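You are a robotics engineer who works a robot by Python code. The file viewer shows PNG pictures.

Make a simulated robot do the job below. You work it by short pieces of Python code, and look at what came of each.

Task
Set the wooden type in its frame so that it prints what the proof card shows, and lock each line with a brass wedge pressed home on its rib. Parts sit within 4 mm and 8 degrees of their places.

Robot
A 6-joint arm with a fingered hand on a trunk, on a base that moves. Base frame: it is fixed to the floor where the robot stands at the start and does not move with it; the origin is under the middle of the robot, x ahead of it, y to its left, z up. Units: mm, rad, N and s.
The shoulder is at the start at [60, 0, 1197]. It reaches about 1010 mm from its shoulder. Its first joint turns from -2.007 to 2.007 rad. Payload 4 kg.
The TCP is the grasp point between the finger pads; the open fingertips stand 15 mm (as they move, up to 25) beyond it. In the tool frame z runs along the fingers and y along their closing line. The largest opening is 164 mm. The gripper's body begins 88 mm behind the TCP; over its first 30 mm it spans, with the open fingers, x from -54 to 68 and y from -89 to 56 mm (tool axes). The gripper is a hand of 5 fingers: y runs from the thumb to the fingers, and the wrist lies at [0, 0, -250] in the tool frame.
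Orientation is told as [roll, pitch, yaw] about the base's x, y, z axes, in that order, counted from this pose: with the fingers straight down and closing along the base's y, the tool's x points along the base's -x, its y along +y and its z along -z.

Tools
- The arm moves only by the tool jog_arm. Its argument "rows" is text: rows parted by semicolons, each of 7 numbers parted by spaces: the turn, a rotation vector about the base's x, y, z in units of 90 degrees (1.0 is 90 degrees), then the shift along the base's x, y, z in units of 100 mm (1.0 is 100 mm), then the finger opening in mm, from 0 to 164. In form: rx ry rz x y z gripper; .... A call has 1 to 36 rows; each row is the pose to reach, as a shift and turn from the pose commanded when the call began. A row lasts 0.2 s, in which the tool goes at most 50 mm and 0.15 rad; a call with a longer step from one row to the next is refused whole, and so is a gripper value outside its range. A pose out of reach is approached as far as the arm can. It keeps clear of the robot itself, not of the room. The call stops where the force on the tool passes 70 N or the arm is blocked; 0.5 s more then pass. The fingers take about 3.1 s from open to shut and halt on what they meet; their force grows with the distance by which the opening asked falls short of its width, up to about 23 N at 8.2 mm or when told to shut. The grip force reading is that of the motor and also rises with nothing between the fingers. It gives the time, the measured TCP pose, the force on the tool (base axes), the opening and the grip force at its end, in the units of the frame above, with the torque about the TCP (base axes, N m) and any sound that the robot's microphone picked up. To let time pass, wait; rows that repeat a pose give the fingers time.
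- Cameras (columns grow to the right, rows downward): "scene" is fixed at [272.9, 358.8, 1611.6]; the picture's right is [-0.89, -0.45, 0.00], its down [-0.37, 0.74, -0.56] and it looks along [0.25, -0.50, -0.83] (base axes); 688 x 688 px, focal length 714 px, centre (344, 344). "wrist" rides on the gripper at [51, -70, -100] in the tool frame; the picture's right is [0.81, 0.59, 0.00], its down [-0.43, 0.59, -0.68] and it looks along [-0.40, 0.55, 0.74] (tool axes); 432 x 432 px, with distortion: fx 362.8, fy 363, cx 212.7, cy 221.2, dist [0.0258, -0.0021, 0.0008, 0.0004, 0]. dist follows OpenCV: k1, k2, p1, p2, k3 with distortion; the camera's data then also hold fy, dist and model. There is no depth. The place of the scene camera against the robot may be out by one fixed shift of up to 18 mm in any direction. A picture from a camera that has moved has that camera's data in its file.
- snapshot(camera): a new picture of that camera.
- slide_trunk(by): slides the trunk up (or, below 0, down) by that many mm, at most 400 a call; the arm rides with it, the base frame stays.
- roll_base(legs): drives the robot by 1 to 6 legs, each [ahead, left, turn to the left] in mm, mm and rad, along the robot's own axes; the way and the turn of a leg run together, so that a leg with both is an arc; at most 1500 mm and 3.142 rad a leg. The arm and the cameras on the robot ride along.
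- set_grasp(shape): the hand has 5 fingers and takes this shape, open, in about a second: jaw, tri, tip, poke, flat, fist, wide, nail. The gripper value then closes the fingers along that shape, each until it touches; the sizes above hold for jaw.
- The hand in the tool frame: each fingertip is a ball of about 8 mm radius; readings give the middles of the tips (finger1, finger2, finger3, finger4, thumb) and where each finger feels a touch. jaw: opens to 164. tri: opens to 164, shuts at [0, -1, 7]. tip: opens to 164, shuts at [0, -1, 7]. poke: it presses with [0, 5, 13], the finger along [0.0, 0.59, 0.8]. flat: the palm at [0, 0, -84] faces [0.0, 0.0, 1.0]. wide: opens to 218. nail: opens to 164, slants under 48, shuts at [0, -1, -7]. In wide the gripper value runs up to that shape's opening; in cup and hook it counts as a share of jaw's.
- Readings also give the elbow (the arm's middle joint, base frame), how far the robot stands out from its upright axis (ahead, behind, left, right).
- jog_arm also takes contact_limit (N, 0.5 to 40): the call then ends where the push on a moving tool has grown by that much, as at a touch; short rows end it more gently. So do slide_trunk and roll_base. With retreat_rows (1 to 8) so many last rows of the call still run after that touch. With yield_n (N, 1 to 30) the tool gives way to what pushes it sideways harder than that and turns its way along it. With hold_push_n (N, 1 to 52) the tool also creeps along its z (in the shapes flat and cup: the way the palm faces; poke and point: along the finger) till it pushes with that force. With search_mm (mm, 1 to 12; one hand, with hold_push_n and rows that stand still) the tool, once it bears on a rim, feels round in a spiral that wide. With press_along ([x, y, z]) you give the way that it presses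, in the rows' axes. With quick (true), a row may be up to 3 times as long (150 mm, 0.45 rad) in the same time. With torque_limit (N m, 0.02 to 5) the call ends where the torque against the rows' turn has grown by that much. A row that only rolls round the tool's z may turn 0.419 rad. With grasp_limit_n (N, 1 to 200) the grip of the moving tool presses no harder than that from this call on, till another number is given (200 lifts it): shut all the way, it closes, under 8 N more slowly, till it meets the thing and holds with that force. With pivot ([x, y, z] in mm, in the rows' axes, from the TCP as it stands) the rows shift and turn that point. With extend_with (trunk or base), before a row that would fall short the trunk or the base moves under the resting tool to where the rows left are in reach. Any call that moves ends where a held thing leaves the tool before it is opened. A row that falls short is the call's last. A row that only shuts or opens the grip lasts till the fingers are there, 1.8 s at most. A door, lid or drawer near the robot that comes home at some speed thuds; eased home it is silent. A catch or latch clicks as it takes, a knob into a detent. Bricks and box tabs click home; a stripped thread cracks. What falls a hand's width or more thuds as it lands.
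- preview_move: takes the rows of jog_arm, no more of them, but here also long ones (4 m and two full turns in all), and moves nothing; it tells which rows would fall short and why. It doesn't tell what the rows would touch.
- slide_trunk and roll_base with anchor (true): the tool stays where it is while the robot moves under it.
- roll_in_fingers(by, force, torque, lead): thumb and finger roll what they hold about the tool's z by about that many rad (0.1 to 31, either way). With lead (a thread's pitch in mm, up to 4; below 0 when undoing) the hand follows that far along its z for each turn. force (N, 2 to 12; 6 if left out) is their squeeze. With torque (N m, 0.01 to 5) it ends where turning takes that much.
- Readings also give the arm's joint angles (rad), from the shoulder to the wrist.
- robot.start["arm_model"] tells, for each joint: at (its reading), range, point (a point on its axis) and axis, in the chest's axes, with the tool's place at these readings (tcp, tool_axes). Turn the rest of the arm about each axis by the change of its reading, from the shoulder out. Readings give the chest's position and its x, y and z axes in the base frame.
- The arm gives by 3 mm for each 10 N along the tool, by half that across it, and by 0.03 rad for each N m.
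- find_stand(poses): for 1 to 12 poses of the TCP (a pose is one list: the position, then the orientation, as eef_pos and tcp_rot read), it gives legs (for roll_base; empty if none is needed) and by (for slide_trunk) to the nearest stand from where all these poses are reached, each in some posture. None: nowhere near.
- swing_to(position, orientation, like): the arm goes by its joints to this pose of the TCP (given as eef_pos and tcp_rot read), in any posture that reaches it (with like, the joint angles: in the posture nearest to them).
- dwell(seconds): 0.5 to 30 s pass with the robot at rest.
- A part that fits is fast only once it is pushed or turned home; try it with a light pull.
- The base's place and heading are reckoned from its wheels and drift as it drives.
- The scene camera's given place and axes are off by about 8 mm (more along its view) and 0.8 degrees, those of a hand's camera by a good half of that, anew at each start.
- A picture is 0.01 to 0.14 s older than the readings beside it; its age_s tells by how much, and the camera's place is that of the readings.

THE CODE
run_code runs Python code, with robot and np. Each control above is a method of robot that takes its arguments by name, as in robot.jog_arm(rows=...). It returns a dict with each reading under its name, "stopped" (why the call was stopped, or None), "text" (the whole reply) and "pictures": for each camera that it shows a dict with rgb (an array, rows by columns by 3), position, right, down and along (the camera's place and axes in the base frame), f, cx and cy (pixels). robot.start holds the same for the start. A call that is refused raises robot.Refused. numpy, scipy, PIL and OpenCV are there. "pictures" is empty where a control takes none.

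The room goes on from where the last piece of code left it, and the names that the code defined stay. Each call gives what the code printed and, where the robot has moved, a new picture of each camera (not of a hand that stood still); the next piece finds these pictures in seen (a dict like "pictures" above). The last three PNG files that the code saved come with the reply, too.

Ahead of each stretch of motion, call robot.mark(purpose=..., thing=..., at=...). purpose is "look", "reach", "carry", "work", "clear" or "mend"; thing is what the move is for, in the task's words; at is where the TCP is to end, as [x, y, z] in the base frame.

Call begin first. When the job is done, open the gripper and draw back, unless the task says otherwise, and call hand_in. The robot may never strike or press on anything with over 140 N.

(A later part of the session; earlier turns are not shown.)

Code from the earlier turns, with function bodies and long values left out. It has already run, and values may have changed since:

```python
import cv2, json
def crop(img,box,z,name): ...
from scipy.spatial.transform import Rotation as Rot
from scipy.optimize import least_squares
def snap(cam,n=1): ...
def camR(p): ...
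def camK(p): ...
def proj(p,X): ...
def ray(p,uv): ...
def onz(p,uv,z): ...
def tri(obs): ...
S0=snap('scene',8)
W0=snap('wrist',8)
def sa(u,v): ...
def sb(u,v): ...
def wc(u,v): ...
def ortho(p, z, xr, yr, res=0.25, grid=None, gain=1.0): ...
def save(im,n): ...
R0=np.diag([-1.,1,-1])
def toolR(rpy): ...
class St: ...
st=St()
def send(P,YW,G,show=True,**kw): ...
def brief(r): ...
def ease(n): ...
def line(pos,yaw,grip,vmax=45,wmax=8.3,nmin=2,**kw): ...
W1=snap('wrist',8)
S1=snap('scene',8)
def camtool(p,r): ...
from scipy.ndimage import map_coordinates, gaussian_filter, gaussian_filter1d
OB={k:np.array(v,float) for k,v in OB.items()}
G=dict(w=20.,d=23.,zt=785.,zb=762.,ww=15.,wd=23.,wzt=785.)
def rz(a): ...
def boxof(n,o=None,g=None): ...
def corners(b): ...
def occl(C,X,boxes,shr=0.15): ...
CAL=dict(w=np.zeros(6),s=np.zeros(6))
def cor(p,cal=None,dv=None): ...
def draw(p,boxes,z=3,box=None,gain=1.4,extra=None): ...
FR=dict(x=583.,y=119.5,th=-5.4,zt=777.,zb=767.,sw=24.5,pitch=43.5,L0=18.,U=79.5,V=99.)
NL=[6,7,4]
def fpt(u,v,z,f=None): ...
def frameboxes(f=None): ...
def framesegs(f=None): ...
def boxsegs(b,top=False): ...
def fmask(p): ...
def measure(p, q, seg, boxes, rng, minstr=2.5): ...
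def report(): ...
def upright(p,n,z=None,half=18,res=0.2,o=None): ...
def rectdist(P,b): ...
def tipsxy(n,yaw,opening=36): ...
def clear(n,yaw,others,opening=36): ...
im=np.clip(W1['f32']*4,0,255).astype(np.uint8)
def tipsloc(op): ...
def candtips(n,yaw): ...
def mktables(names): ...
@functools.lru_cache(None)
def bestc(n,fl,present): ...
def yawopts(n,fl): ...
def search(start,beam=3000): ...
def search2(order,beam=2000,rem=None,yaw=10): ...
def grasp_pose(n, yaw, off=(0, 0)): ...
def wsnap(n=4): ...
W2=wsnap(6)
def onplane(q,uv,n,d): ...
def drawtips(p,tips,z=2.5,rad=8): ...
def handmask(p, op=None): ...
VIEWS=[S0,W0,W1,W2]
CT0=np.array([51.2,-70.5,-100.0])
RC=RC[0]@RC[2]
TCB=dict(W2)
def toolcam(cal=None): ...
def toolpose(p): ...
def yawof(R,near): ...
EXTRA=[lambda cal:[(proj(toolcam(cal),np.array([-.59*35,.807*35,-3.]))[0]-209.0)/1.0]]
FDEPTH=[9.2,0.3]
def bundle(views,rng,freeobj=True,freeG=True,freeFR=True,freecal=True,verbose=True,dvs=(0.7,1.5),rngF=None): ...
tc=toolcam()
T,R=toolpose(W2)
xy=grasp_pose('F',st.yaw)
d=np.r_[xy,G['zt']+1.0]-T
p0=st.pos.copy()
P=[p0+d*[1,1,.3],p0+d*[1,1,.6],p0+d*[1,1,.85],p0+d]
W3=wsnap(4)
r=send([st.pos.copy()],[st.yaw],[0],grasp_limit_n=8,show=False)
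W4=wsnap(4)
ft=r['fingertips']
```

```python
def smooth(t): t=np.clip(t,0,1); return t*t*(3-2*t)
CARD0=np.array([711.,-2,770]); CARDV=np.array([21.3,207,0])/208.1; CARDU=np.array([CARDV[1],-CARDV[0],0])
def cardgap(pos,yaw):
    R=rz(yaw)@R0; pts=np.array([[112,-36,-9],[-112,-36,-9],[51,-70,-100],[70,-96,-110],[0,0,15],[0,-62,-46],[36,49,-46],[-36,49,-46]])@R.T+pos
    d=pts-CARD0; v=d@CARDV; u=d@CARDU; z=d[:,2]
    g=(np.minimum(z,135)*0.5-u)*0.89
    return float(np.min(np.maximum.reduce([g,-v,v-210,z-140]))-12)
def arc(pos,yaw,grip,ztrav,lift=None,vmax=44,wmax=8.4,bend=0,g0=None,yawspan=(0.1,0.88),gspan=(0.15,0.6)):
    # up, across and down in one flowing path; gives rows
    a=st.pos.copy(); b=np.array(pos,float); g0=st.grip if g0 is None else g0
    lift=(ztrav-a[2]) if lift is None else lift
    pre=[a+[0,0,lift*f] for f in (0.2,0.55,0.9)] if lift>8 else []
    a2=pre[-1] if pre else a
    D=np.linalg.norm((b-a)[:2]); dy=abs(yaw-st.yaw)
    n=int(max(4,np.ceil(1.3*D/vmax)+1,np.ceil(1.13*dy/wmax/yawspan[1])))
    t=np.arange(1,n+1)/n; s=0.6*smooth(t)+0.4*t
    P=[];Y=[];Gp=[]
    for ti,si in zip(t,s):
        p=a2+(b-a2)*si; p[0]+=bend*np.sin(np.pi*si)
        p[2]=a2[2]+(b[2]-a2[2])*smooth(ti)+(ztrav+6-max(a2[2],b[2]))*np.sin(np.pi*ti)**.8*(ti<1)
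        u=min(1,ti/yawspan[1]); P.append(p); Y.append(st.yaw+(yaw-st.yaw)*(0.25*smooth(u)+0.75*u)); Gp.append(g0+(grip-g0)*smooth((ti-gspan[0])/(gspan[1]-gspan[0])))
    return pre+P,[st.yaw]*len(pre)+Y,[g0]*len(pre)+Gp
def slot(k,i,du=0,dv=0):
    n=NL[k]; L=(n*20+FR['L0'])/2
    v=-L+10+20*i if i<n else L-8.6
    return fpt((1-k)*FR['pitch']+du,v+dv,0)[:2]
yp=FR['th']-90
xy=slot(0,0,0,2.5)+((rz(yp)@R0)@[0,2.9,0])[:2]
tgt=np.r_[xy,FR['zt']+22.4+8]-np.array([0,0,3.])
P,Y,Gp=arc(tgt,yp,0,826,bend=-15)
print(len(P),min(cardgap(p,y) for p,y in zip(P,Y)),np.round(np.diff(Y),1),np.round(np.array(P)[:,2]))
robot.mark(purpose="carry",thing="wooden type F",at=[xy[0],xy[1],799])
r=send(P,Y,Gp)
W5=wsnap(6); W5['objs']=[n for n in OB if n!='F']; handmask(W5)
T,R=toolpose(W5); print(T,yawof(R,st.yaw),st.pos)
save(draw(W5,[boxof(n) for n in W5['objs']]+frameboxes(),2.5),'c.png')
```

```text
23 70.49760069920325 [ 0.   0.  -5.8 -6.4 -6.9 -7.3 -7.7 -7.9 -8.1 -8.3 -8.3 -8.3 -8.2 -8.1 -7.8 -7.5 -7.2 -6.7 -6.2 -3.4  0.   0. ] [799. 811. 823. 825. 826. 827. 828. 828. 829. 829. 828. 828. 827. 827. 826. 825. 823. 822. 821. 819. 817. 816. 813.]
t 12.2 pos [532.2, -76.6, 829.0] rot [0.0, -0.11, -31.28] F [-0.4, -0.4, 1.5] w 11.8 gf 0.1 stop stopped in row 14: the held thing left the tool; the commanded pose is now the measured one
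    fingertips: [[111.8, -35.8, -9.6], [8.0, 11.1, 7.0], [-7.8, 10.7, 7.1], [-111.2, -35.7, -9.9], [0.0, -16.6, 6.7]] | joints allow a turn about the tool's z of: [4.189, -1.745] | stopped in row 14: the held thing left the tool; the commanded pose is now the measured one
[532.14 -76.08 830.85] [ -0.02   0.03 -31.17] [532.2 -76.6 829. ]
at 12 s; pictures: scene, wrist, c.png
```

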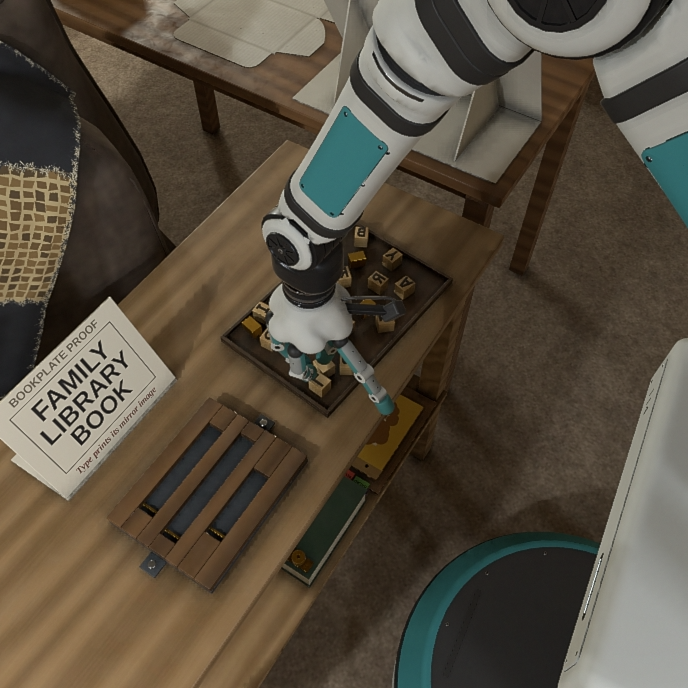

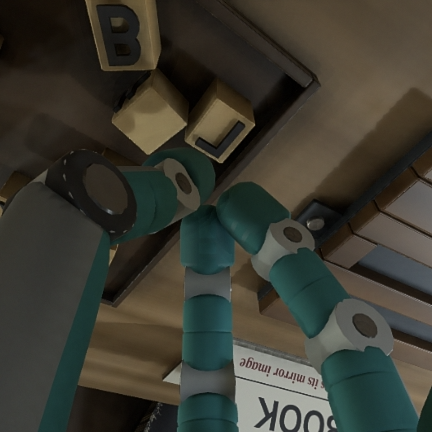

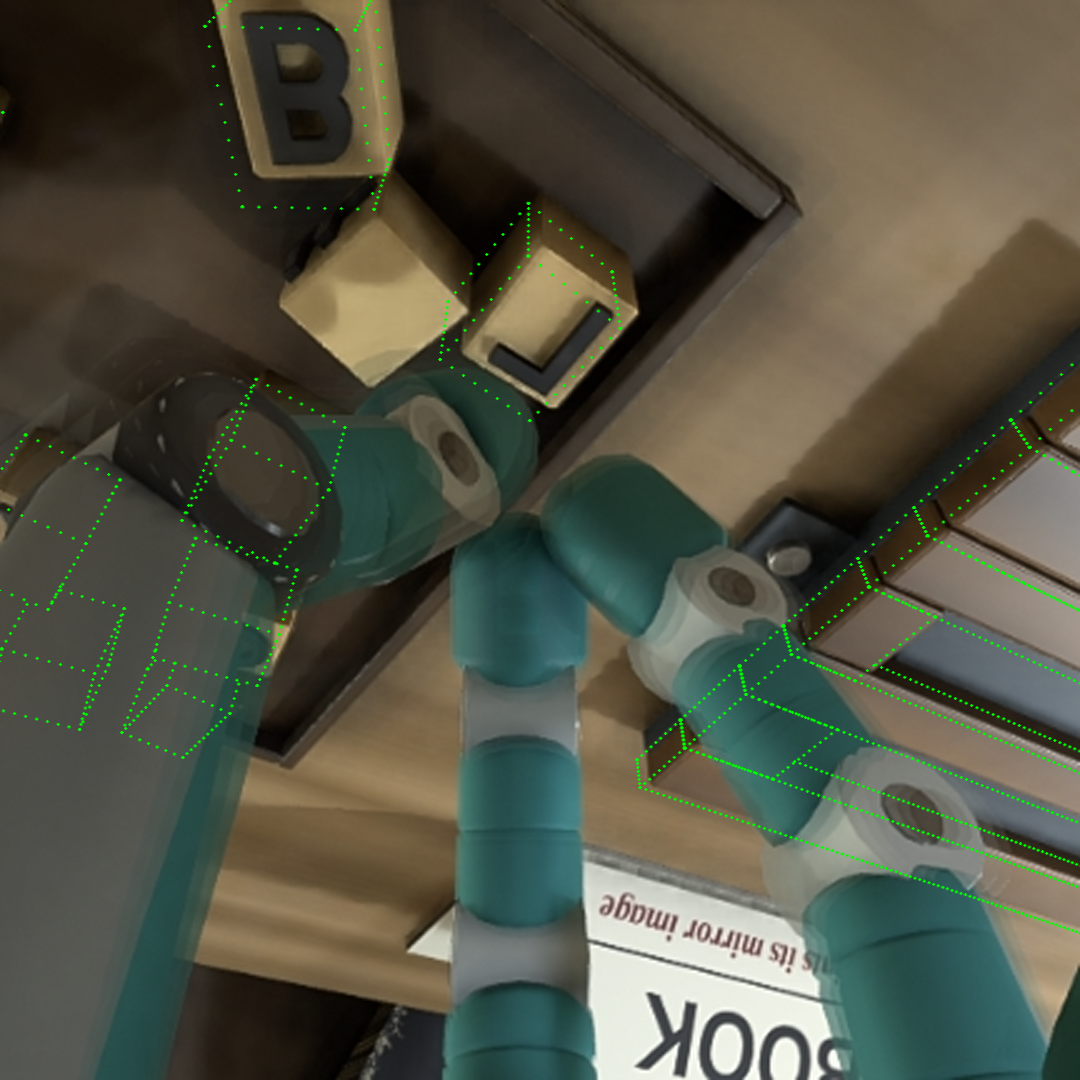

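```python
W5=wsnap(6); S5=snap('scene',6)
W5['objs']=[n for n in OB if n!='F']
m=fmask(W5).astype(np.uint8)
cv2.fillPoly(m,[np.array([[0,195],[50,160],[75,140],[130,150],[165,140],[215,160],[245,175],[300,205],[325,240],[400,310],[432,370],[432,432],[355,432],[300,360],[245,270],[240,432],[175,432],[175,230],[120,250],[85,432],[0,432]])],1)
cv2.fillPoly(m,[np.array([[105,120],[155,62],[192,100],[192,128],[150,160]])],1)
W5['mask']=m>0
print(W5['position'],toolpose(W5)[0])
# manual corner matches to pull the calibration in first
def px(u,v,z=2.5): return np.array([(u+.5)/z-.5,(v+.5)/z-.5])
print(onz(cor(W5),[px(548,247),px(638,313),px(552,407),px(463,340)],G['zt'])[:,:2].mean(0),OB['L2'])
print(onz(cor(W5),[px(252,177),px(388,175)],G['zt'])[:,:2].mean(0),corners(boxof('B2'))[[1,2],:2].mean(0))
print(onz(cor(W5),[px(803,213),px(291,768)],778.7))
save(draw(W5,[],2.5,gain=1.8),'a.png')
crop(S5['rgb'],(270,300,410,420),8,'b.png')
```

```text
[ 451.9 -109.9  930.9] [532.14 -76.08 830.85]
[520.14 -76.54] [523.94 -78.78 163.57]
[ 510.45 -117.86] [ 493.63 -127.37]
[[491.25 -42.35 778.7 ]
 [686.18 -85.27 778.7 ]]
at 12 s; pictures: a.png, b.png
```

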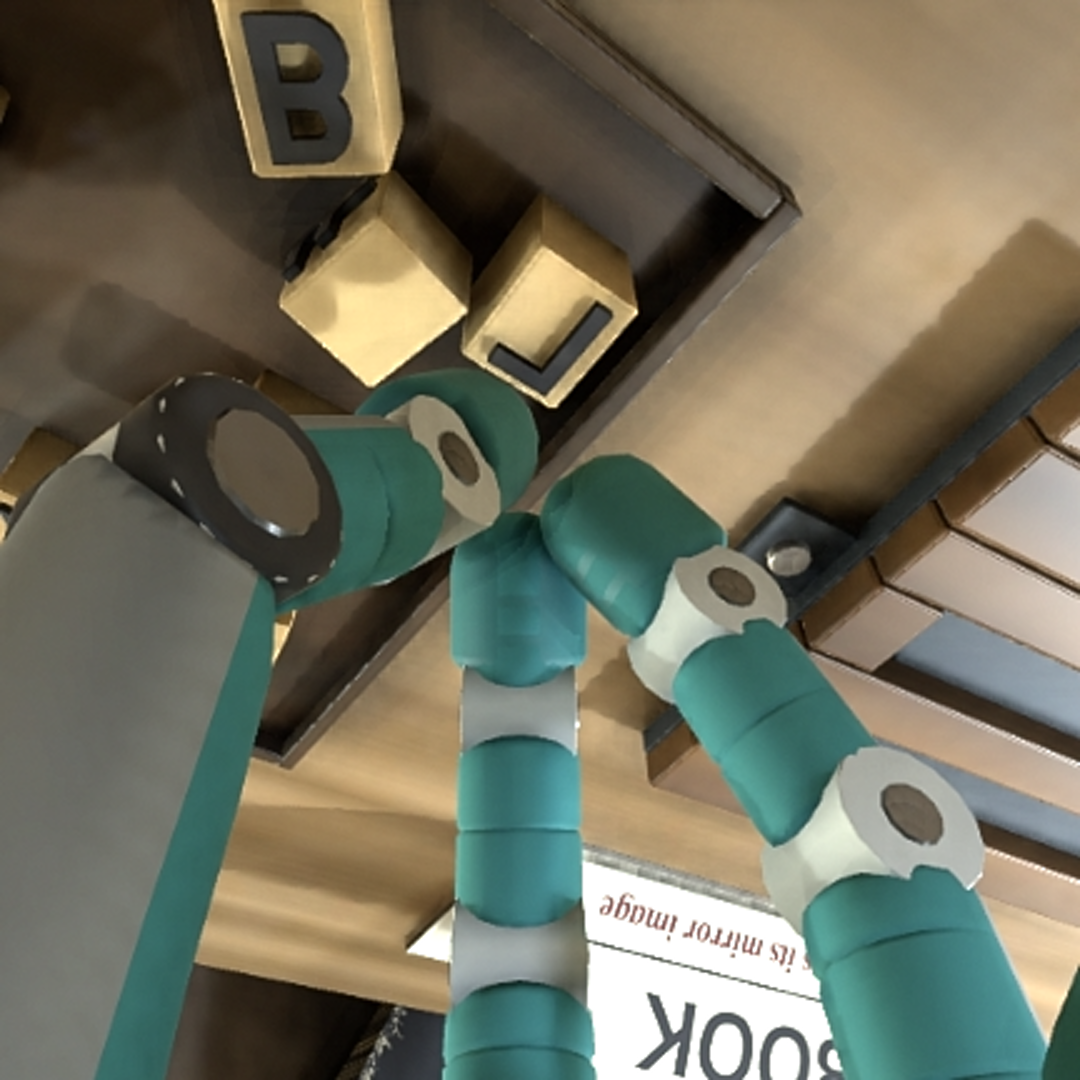

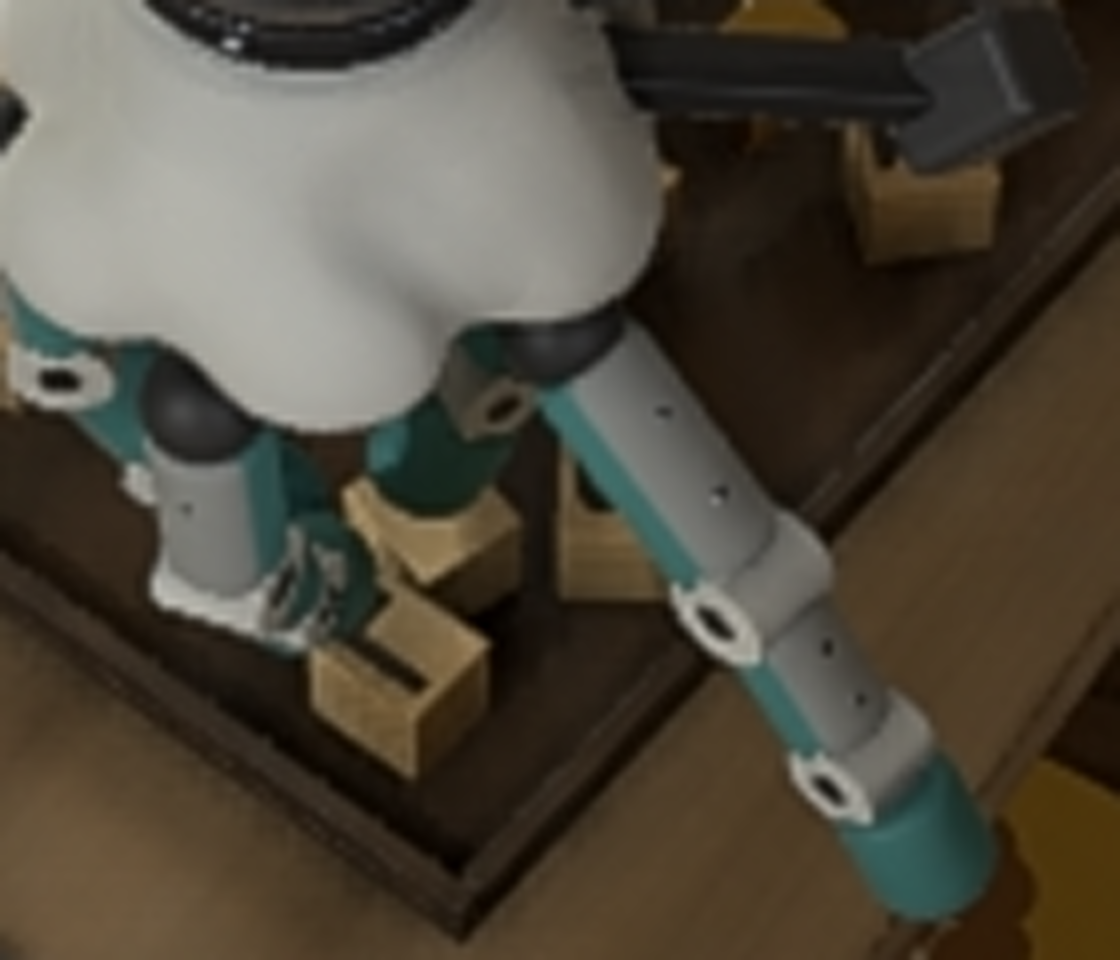

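```python
def align(p,shifts=None,rng=3):
    # coarse search of the camera's sideways shift by edge support, then refine only this view
    best=None; p['dv']=np.zeros(6)
    if 'gm' not in p:
        lg=gaussian_filter(np.sqrt(p['f32']+2)*10,(1.2,1.2,0)); p['gx']=np.gradient(lg,axis=1); p['gy']=np.gradient(lg,axis=0); p['gm']=1
    q=cor(p); boxes=[boxof(n) for n in p['objs']]+frameboxes()
    segs=[s for n in p['objs'] for s in boxsegs(boxof(n),n[0]=='W')]+(list(framesegs()) if p.get('useframe',True) else [])
    X=[];D=[]
    for a,b in segs:
        t=np.linspace(.1,.9,8)[:,None]; x=a+t*(b-a); ok=~occl(q['position'],x,boxes)&((x-q['position'])@q['along']>40)
        X+=list(x[ok]); D+=[(b-a)/np.linalg.norm(b-a)]*ok.sum()
    X=np.array(X);D=np.array(D); H=p['rgb'].shape[0]
    for dx in np.arange(-7,7.1,.7):
        for dy in np.arange(-7,7.1,.7):
            Y=X-[dx,dy,0]; uv=proj(q,Y); d=proj(q,Y+D)-uv; n=np.c_[-d[:,1],d[:,0]]; n/=np.linalg.norm(n,axis=1,keepdims=True)+1e-9
            iu=np.round(uv).astype(int); ok=(iu.min(1)>=0)&(iu.max(1)<H); iu=iu[ok]; n=n[ok]
            g=np.linalg.norm(p['gx'][iu[:,1],iu[:,0]]*n[:,:1]+p['gy'][iu[:,1],iu[:,0]]*n[:,1:],axis=1)*~fmask(p)[iu[:,1],iu[:,0]]
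            sc=np.minimum(g,12).sum()
            if best is None or sc>best[0]: best=(sc,dx,dy)
    p['dv']=np.r_[camR(p)@[best[1],best[2],0],0,0,0]; return best
print(align(W5))
for rg in(4,3): bundle([W5],rg,False,False,False,False,dvs=(5,5),rngF=3)
print(W5['dv'], W5['dv'][:3]@camR(W5))
save(draw(W5,[boxof(n) for n in W5['objs']]+frameboxes(),2.5),'a.png')
W5['objs']=[n for n in OB if n not in('F','L2','B2')]
VIEWS=[S0,W0,W1,W2,W3,W5]
for rg in (2.5,2): bundle(VIEWS,rg)
report(); print([p['dv'] for p in VIEWS])
save(draw(W5,[boxof(n) for n in OB]+frameboxes(),2.5),'b.png')
```

```text
(np.float64(1092.995093172654), np.float64(2.8000000000000025), np.float64(-2.0999999999999988))
n 30 med [0.36]
n 32 med [0.5]
[-2.69  0.63  2.52  3.21  1.87 -3.6 ] [ 3.04 -1.63 -1.42]
n 1340 med [0.21, 0.21, 0.19, 0.21, 0.35, 0.31]
n 1339 med [0.2, 0.19, 0.18, 0.21, 0.27, 0.27]
CAL {'w': array([ 0.21,  1.88,  2.43,  2.8 , -7.95,  1.84]), 's': array([-0.78, -2.19, -6.18, -2.79, -7.45, -2.15])}
{'w': 19.75, 'd': 23.81, 'zt': 794.23, 'zb': 773.5, 'ww': 16.23, 'wd': 24.18, 'wzt': 793.93}
{'x': 577.2, 'y': 116.71, 'th': -5.99, 'zt': 786.54, 'zb': 777.13, 'sw': 26.39, 'pitch': 43.78, 'L0': 18.67, 'U': 78.57, 'V': 99.19}
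[array([-0., -0., -0., -0., -0., -0.]), array([-0.31,  0.02,  0.2 ,  0.9 , -0.03, -1.11]), array([ 0.79, -0.93, -0.33, -1.59, -0.73,  0.41]), array([-0.12,  0.92, -0.38, -0.09, -0.61,  1.09]), array([-0.29, -0.07,  0.49,  0.56,  0.73,  0.24]), array([-0.3 ,  0.16,  0.15,  0.4 ,  0.32, -0.54])]
at 12 s; pictures: a.png, b.png
```

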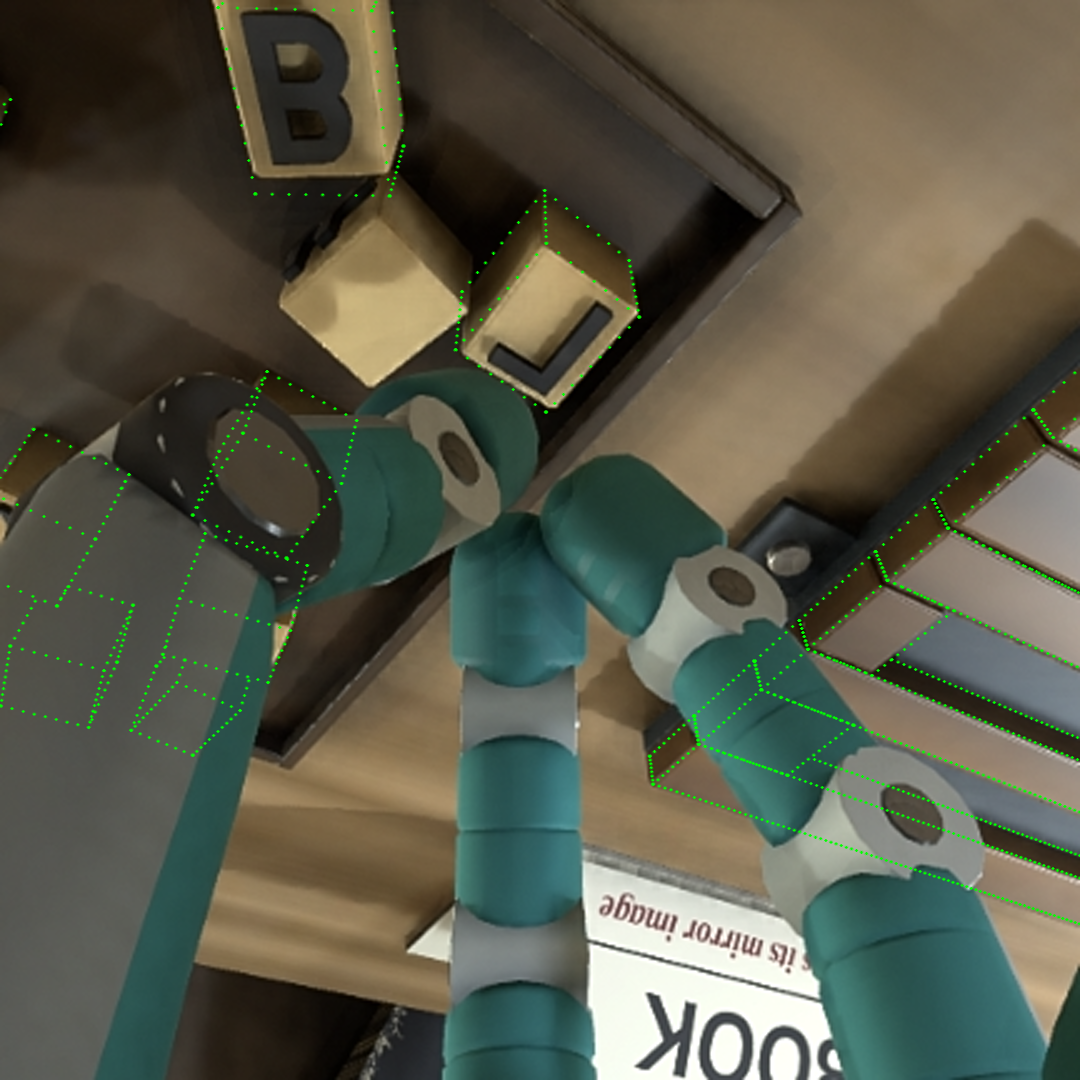

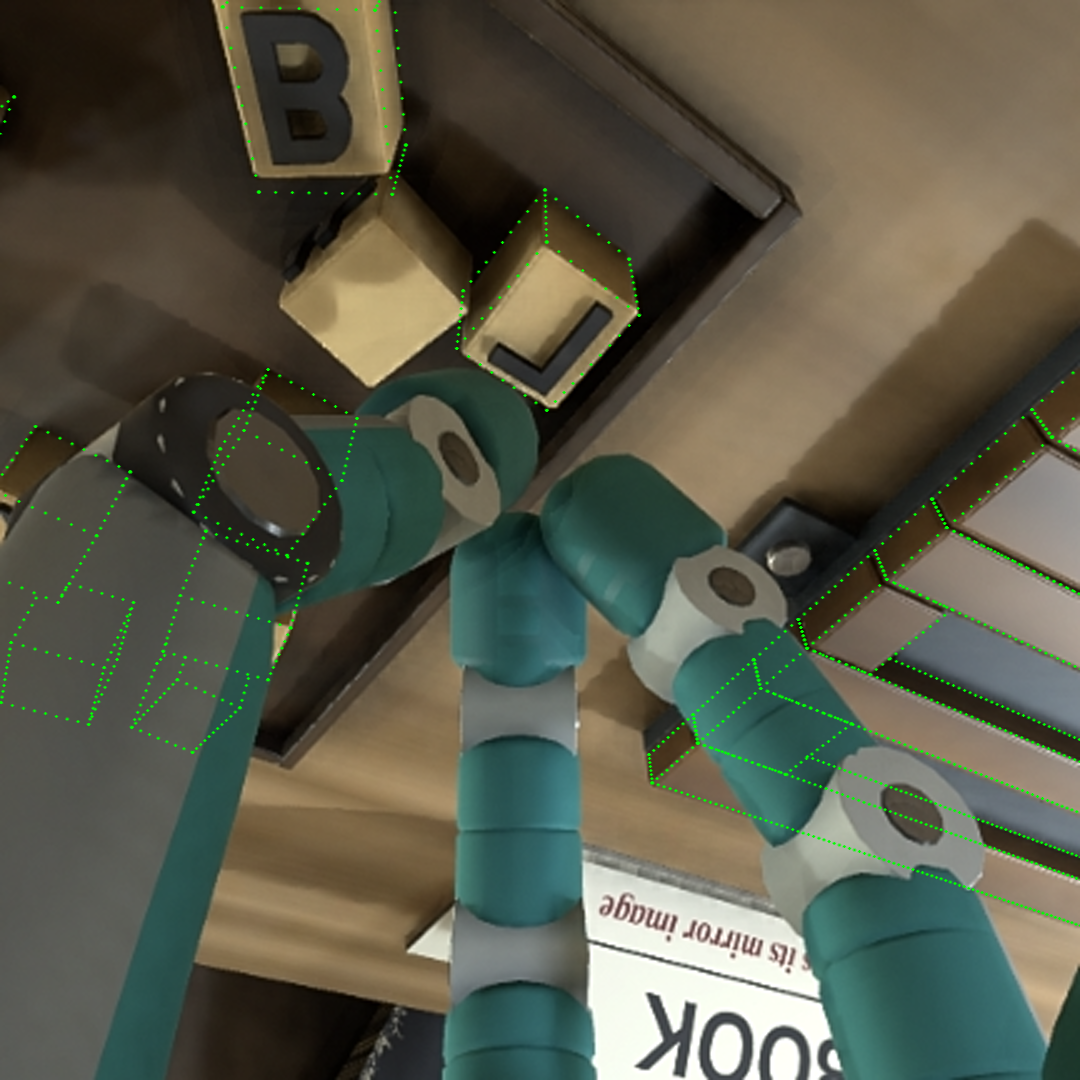

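```python
def tealness(p):
    im=gaussian_filter(p['f32'],(.5,.5,0)); return (im[...,1]-im[...,0])/(im[...,1]+im[...,0]+4)
tc=toolcam()
a=np.arange(-14,26,.25); t=np.arange(-13,13.1,.25); zz=np.arange(-12,20,.25)
A,Tt,Z=np.meshgrid(a,t,zz,indexing='ij')
def fingerframe(k):
    e=[np.array([.588,.809,0]),np.array([-.588,.809,0]),np.array([0,-1.,0])][k]; return e,np.cross([0,0,1.],e)
def carve(p,rr,ks=(0,1,2)):
    tl=tealness(p); m=(tl>0.07)
    # fill knuckles
    mm=cv2.morphologyEx(m.astype(np.uint8),cv2.MORPH_CLOSE,np.ones((3,3),np.uint8))
    n,lab,stt,cen=cv2.connectedComponentsWithStats(mm)
    out=np.ones(A.shape,bool); vis=[]
    for k in ks:
        e,tn=fingerframe(k); c=proj(tc,e*(rr+4)+[0,0,2.])
        yy,xx=np.mgrid[:432,:432]
        if k==2: sel=m&(np.hypot(xx-c[0],yy-c[1])<60)&(xx<c[0]+40)
        else:
            l=lab[int(c[1]),int(c[0])]; sel=(lab==l)&(np.hypot(xx-c[0],yy-c[1])<60)
        pts=np.argwhere(sel)[:,::-1]; far=proj(tc,np.array([e*(rr+26)+[0,0,-30.]+tn*s for s in(-10,10)]))
        h=cv2.convexHull(np.r_[pts,np.round(far).astype(int)].astype(np.int32)); M=np.zeros((432,432),np.uint8); cv2.fillConvexPoly(M,h,1); vis.append(h)
        for sg in(1,-1):
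            X=(rr+A)[...,None]*e+sg*Tt[...,None]*tn+Z[...,None]*np.array([0,0,1.])
            uv=np.clip(np.round(proj(tc,X)).astype(int),0,431); out&=M[uv[...,1],uv[...,0]]>0
    return out,vis
V,vis=carve(W3,26.9)
import matplotlib; matplotlib.use('Agg'); import matplotlib.pyplot as plt
fig,ax=plt.subplots(1,3,figsize=(17,6))
ax[0].imshow(V.any(1).T,extent=[a[0],a[-1],zz[-1],zz[0]]); ax[0].add_patch(plt.Circle((0,7),8,fill=False,color='r')); ax[0].grid()
for z in (-2,2,5,8,11):
    ax[1].contour(a,t,V[:,:,np.argmin(abs(zz-z))].T,[.5],colors=[plt.cm.jet((z+2)/13)])
ax[1].set_aspect(1); ax[1].grid()
im=np.clip(W3['f32']*1.5,0,255).astype(np.uint8); [cv2.polylines(im,[h],True,(255,0,0),1) for h in vis]; ax[2].imshow(im[80:340,60:360])
plt.tight_layout(); plt.savefig('a.png'); plt.close()
W4['dv']=W3['dv'].copy(); T,R=toolpose(W4); print('tool at grip',T,'block top in tool z',T[2]-G['zt'],'F before closing, in tool',(np.r_[OB['F'][:2],G['zt']]-T)@R)
print('tool cam',tc['position'])
```

```text
Traceback (most recent call last):
  File "code21", line 28, in <module>
    import matplotlib; matplotlib.use('Agg'); import matplotlib.pyplot as plt
    ^^^^^^^^^^^^^^^^^
ModuleNotFoundError: No module named 'matplotlib'
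at 12 s; pictures: none, as the robot has not moved
```

```python
def showV(V,vis,p,name):
    s=V.any(1).T.astype(np.uint8)*120; im=cv2.resize(np.dstack([s,s,s]),None,fx=4,fy=4,interpolation=cv2.INTER_NEAREST)
    f=lambda r,z:(int((r-a[0])*16),int((z-zz[0])*16))
    for g in range(-10,26,5): cv2.line(im,f(g,-12),f(g,20),(70,70,0),1); cv2.putText(im,str(g),f(g,-11),0,.4,(255,255,0))
    for g in range(-10,20,5): cv2.line(im,f(-14,g),f(26,g),(70,70,0),1); cv2.putText(im,str(g),f(-14,g),0,.4,(255,255,0))
    cv2.circle(im,f(0,7),128,(255,0,0),1)
    im2=np.zeros_like(im); f2=lambda r,tt:(int((r-a[0])*16),int((tt+16)*16))
    for z,c in zip((-2,2,5,8,11),[(0,0,255),(0,255,255),(0,255,0),(255,255,0),(255,0,0)]):
        for cn in cv2.findContours(V[:,:,np.argmin(abs(zz-z))].T.astype(np.uint8),cv2.RETR_EXTERNAL,cv2.CHAIN_APPROX_NONE)[0]:
            cv2.polylines(im2,[(cn*4+[0,48]).astype(np.int32)],True,c,1)
    cv2.circle(im2,f2(0,0),128,(120,120,120),1)
    im3=np.clip(p['f32']*1.5,0,255).astype(np.uint8); [cv2.polylines(im3,[h],True,(255,0,0),1) for h in vis]
    save(np.hstack([im,im2,cv2.resize(im3[80:336,90:346],(512,512))]),name)
showV(V,vis,W3,'a.png')
W4['dv']=W3['dv'].copy(); T,R=toolpose(W4); print('tool at grip',T,'block top in tool z',T[2]-G['zt'],'F before closing, in tool',(np.r_[OB['F'][:2],G['zt']]-T)@R)
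print('tool cam',tc['position'])
idx=np.argwhere(V); print('innermost',a[idx[:,0].min()],zz[idx[idx[:,0]==idx[:,0].min(),2]].mean(),'lowest',zz[idx[:,2].max()],a[idx[idx[:,2]==idx[:,2].max(),0]].mean())
```

```text
tool at grip [ 493.13 -171.6   795.06] block top in tool z 0.8294436297609309 F before closing, in tool [-0.18  0.71  0.83]
tool cam [ 49.59 -67.92 -99.49]
innermost -8.5 0.5 lowest 17.75 6.25
at 12 s; pictures: a.png
```

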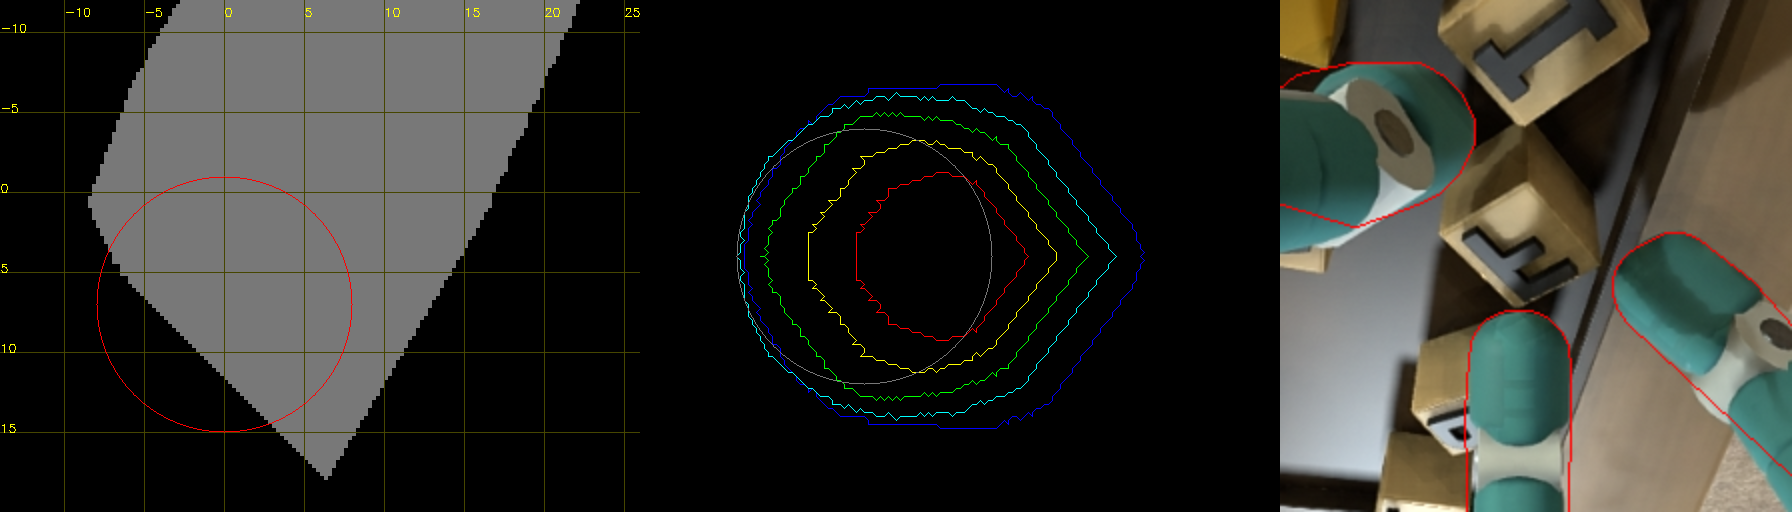

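```python
def scenetips(S,W,box,z=10,dz=(0,-6)):
    T,R=toolpose(W); q=cor(S); x0,y0,x1,y1=box
    im=cv2.resize(np.clip(S['f32'][y0:y1,x0:x1]*1.5,0,255).astype(np.uint8),None,fx=z,fy=z,interpolation=cv2.INTER_CUBIC)
    for d_,col in zip(dz,[(255,0,0),(255,255,0)]):
        for f in W['r']['fingertips']:
            X=T+R@(np.array(f)+[0,0,d_]); u=(proj(q,X)-[x0,y0]+.5)*z-.5; rad=8*q['f']/np.linalg.norm(X-q['position'])*z
            cv2.circle(im,(int(u[0]),int(u[1])),int(rad),col,1,cv2.LINE_AA)
    return im
save(scenetips(S1,W1,(330,160,530,290),7),'a.png')
save(scenetips(S5,W5,(280,330,410,425),10),'b.png')
q=cor(W5)
top=[px(280,303),px(383,222),px(468,312),px(371,387)]
for h in (20,24):
    X=onz(q,top,G['zb']+h); print(h,X[:,:2].tolist(),np.linalg.norm(X-np.roll(X,1,0),axis=1))
print(onz(q,[px(390,172),px(472,260)],G['zb']))
crop(np.clip(W5['f32']*3,0,255).astype(np.uint8),(100,55,200,165),9,'c.png')
```

```text
20 [[536.306929675546, -118.17931372311571], [516.7345134317534, -106.64250963724217], [525.7172801532469, -89.42570157395025], [545.899688990715, -100.05865807212952]] [20.5  22.72 19.42 22.81]
24 [[533.929170181875, -117.90281909146664], [514.9286631058524, -106.7031222866408], [523.648951931108, -89.9893921391508], [543.2416275185748, -100.31165192895928]] [19.9  22.06 18.85 22.15]
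[[ 517.04 -107.73  773.5 ]
 [ 526.14  -89.52  773.5 ]]
at 12 s; pictures: a.png, b.png, c.png
```

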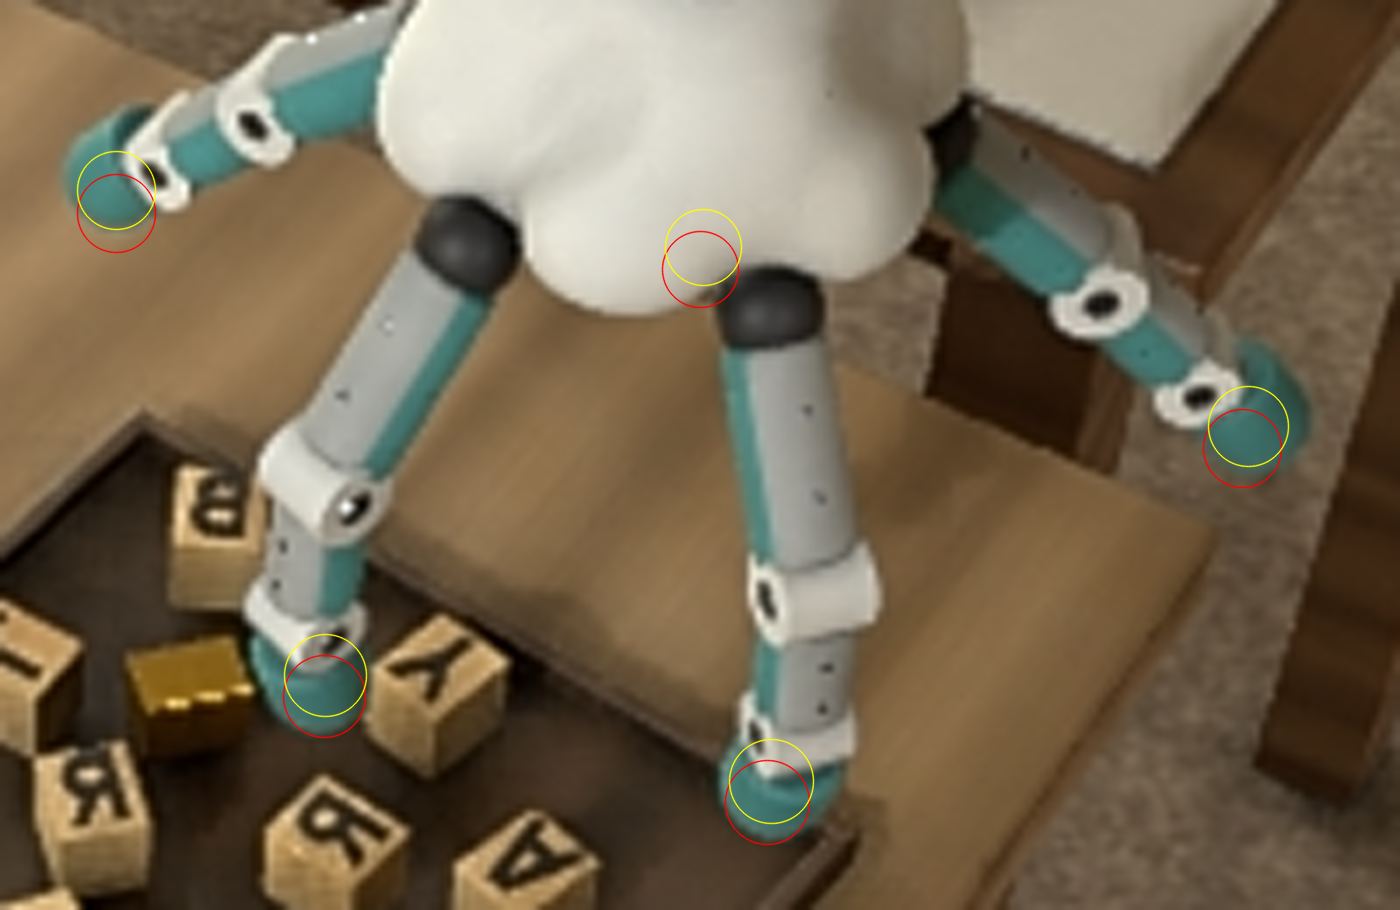

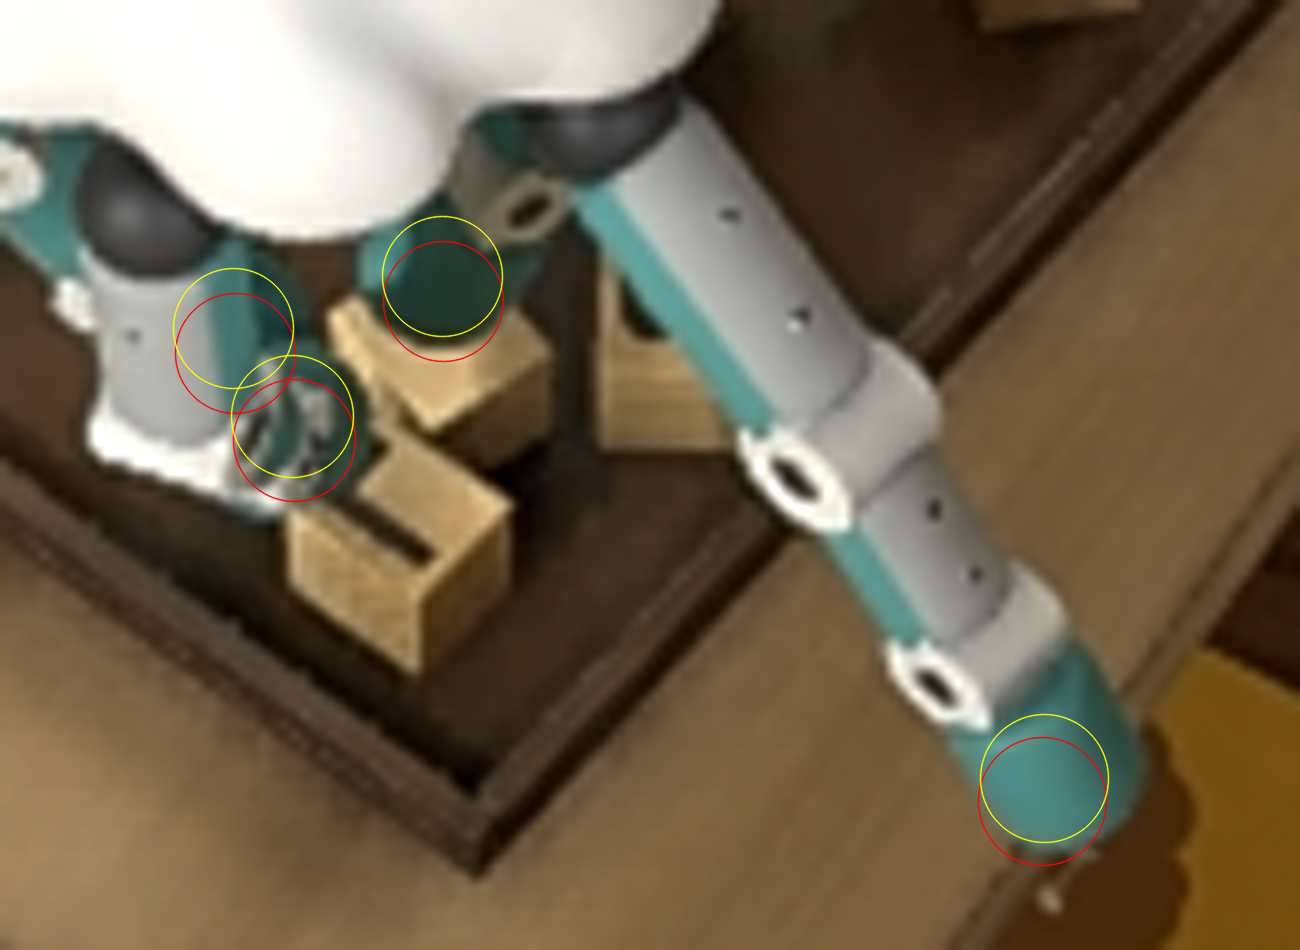

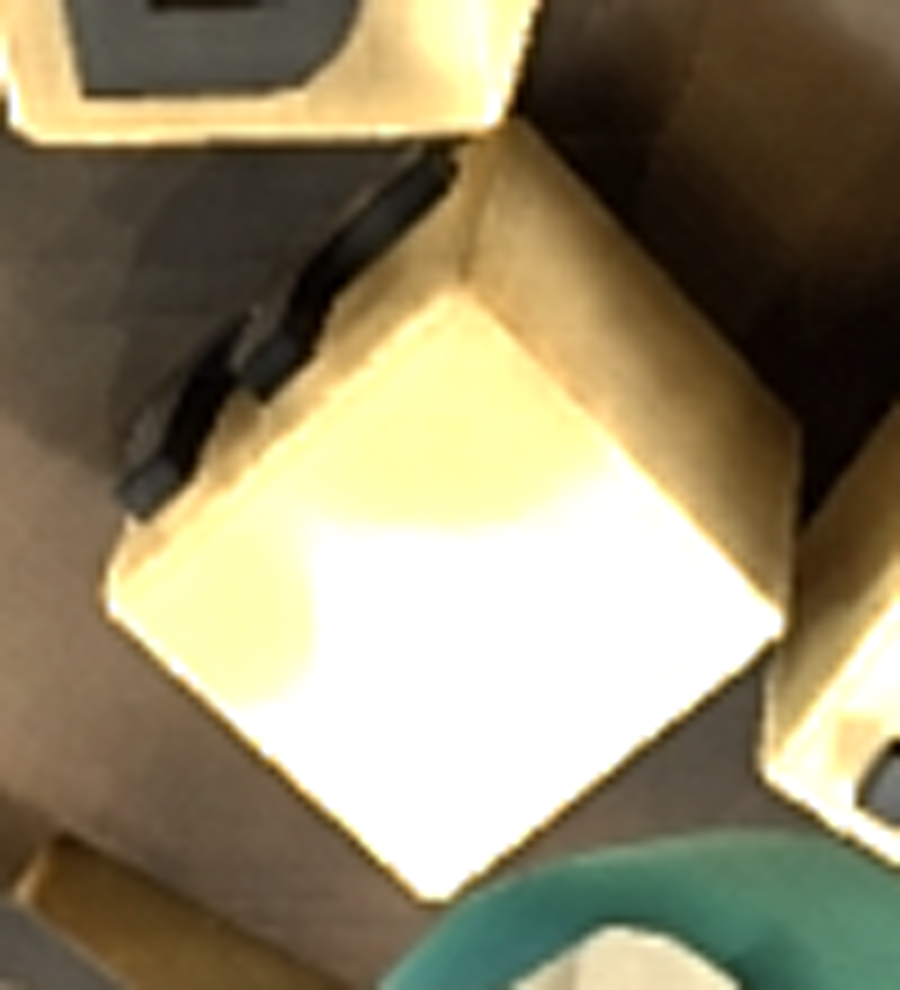

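```python
def tipcontour(p,k,rr,a0,a1,cen=None):
    e,tn=fingerframe(k); tc=toolcam(); c=proj(tc,e*(rr+3)+[0,0,0.]); tl=tealness(p); out=[]
    ax=proj(tc,e*(rr-3)+[0,0,8.])-c; a=np.arctan2(ax[1],ax[0])
    for an in a+np.radians(np.arange(a0,a1,6)):
        s=np.arange(8,48,.2); P=c+s[:,None]*[np.cos(an),np.sin(an)]
        v=map_coordinates(tl,[P[:,1],P[:,0]],order=1,mode='nearest'); i=np.where(v>0.08)[0]
        if len(i)==0 or i[-1]>len(s)-8: continue
        out.append(P[i[-1]])
    return np.array(out)
SETS=[(W1,72.9,[(0,-115,115),(1,-115,115)]),(W2,26.9,[(0,-125,125),(1,-125,125),(2,-110,40)]),(W3,26.9,[(0,-125,125),(1,-125,125),(2,-110,40)]),(W4,18.9,[(0,30,125),(0,-125,-60),(1,-125,-50),(1,50,125),(2,-110,40)])]
ims=[];CON=[]
for p,rr,ks in SETS:
    im=cv2.resize(np.clip(p['f32']*1.5,0,255).astype(np.uint8),None,fx=2,fy=2)
    for k,a0,a1 in ks:
        c=tipcontour(p,k,rr,a0,a1); CON.append((p,rr,k,c))
        for u in c: cv2.circle(im,(int(u[0]*2+.5),int(u[1]*2+.5)),1,(255,0,0),-1)
    ims.append(im[180:720,200:864])
save(np.vstack([np.hstack(ims[:2]),np.hstack(ims[2:])]),'a.png')
def capres(x,sets,free_cam=True):
    r0,z0,R1,R2,tilt,cx,cy,dth=x; tc=toolcam(); out=[]
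    for p,rr,k,c in sets:
        e,tn=fingerframe(k); D=ray(tc,c); C=tc['position']+[cx,cy,0]
        tl=np.radians(tilt-(rr-26.9)*0.6); s=np.linspace(0,14,29)
        ax=e*(rr+r0+dth*(k==2))+[0,0,z0]+s[:,None]*(e*np.sin(tl)-[0,0,np.cos(tl)]); Rr=R1+(R2-R1)*np.sin(s/14*np.pi/2)
        V_=ax-C; d=np.linalg.norm(np.cross(V_[None],D[:,None]),axis=2)-Rr
        out.append(d.min(1))
    return np.concatenate(out)
for sets in (CON[2:8],CON[2:],CON):
    sol=least_squares(lambda x:np.r_[capres(x,sets),x[7]*2],[2,2,8,9.7,35,0,0,0],loss='soft_l1',f_scale=.3); print(sol.x,np.median(abs(sol.fun)))
```

```text
[-26.9  -99.49   0.   -13.53  43.87 -49.59  67.92  -0.  ] 1.1794442300334246e-07
[-26.9  -99.49   0.     0.    85.2  -49.59  67.92   0.  ] 3.537253824466305e-07
[ 3.75 -0.79 10.34 10.02 36.67  0.21  0.17  0.37] 0.42685882710883405
at 12 s; pictures: a.png
```

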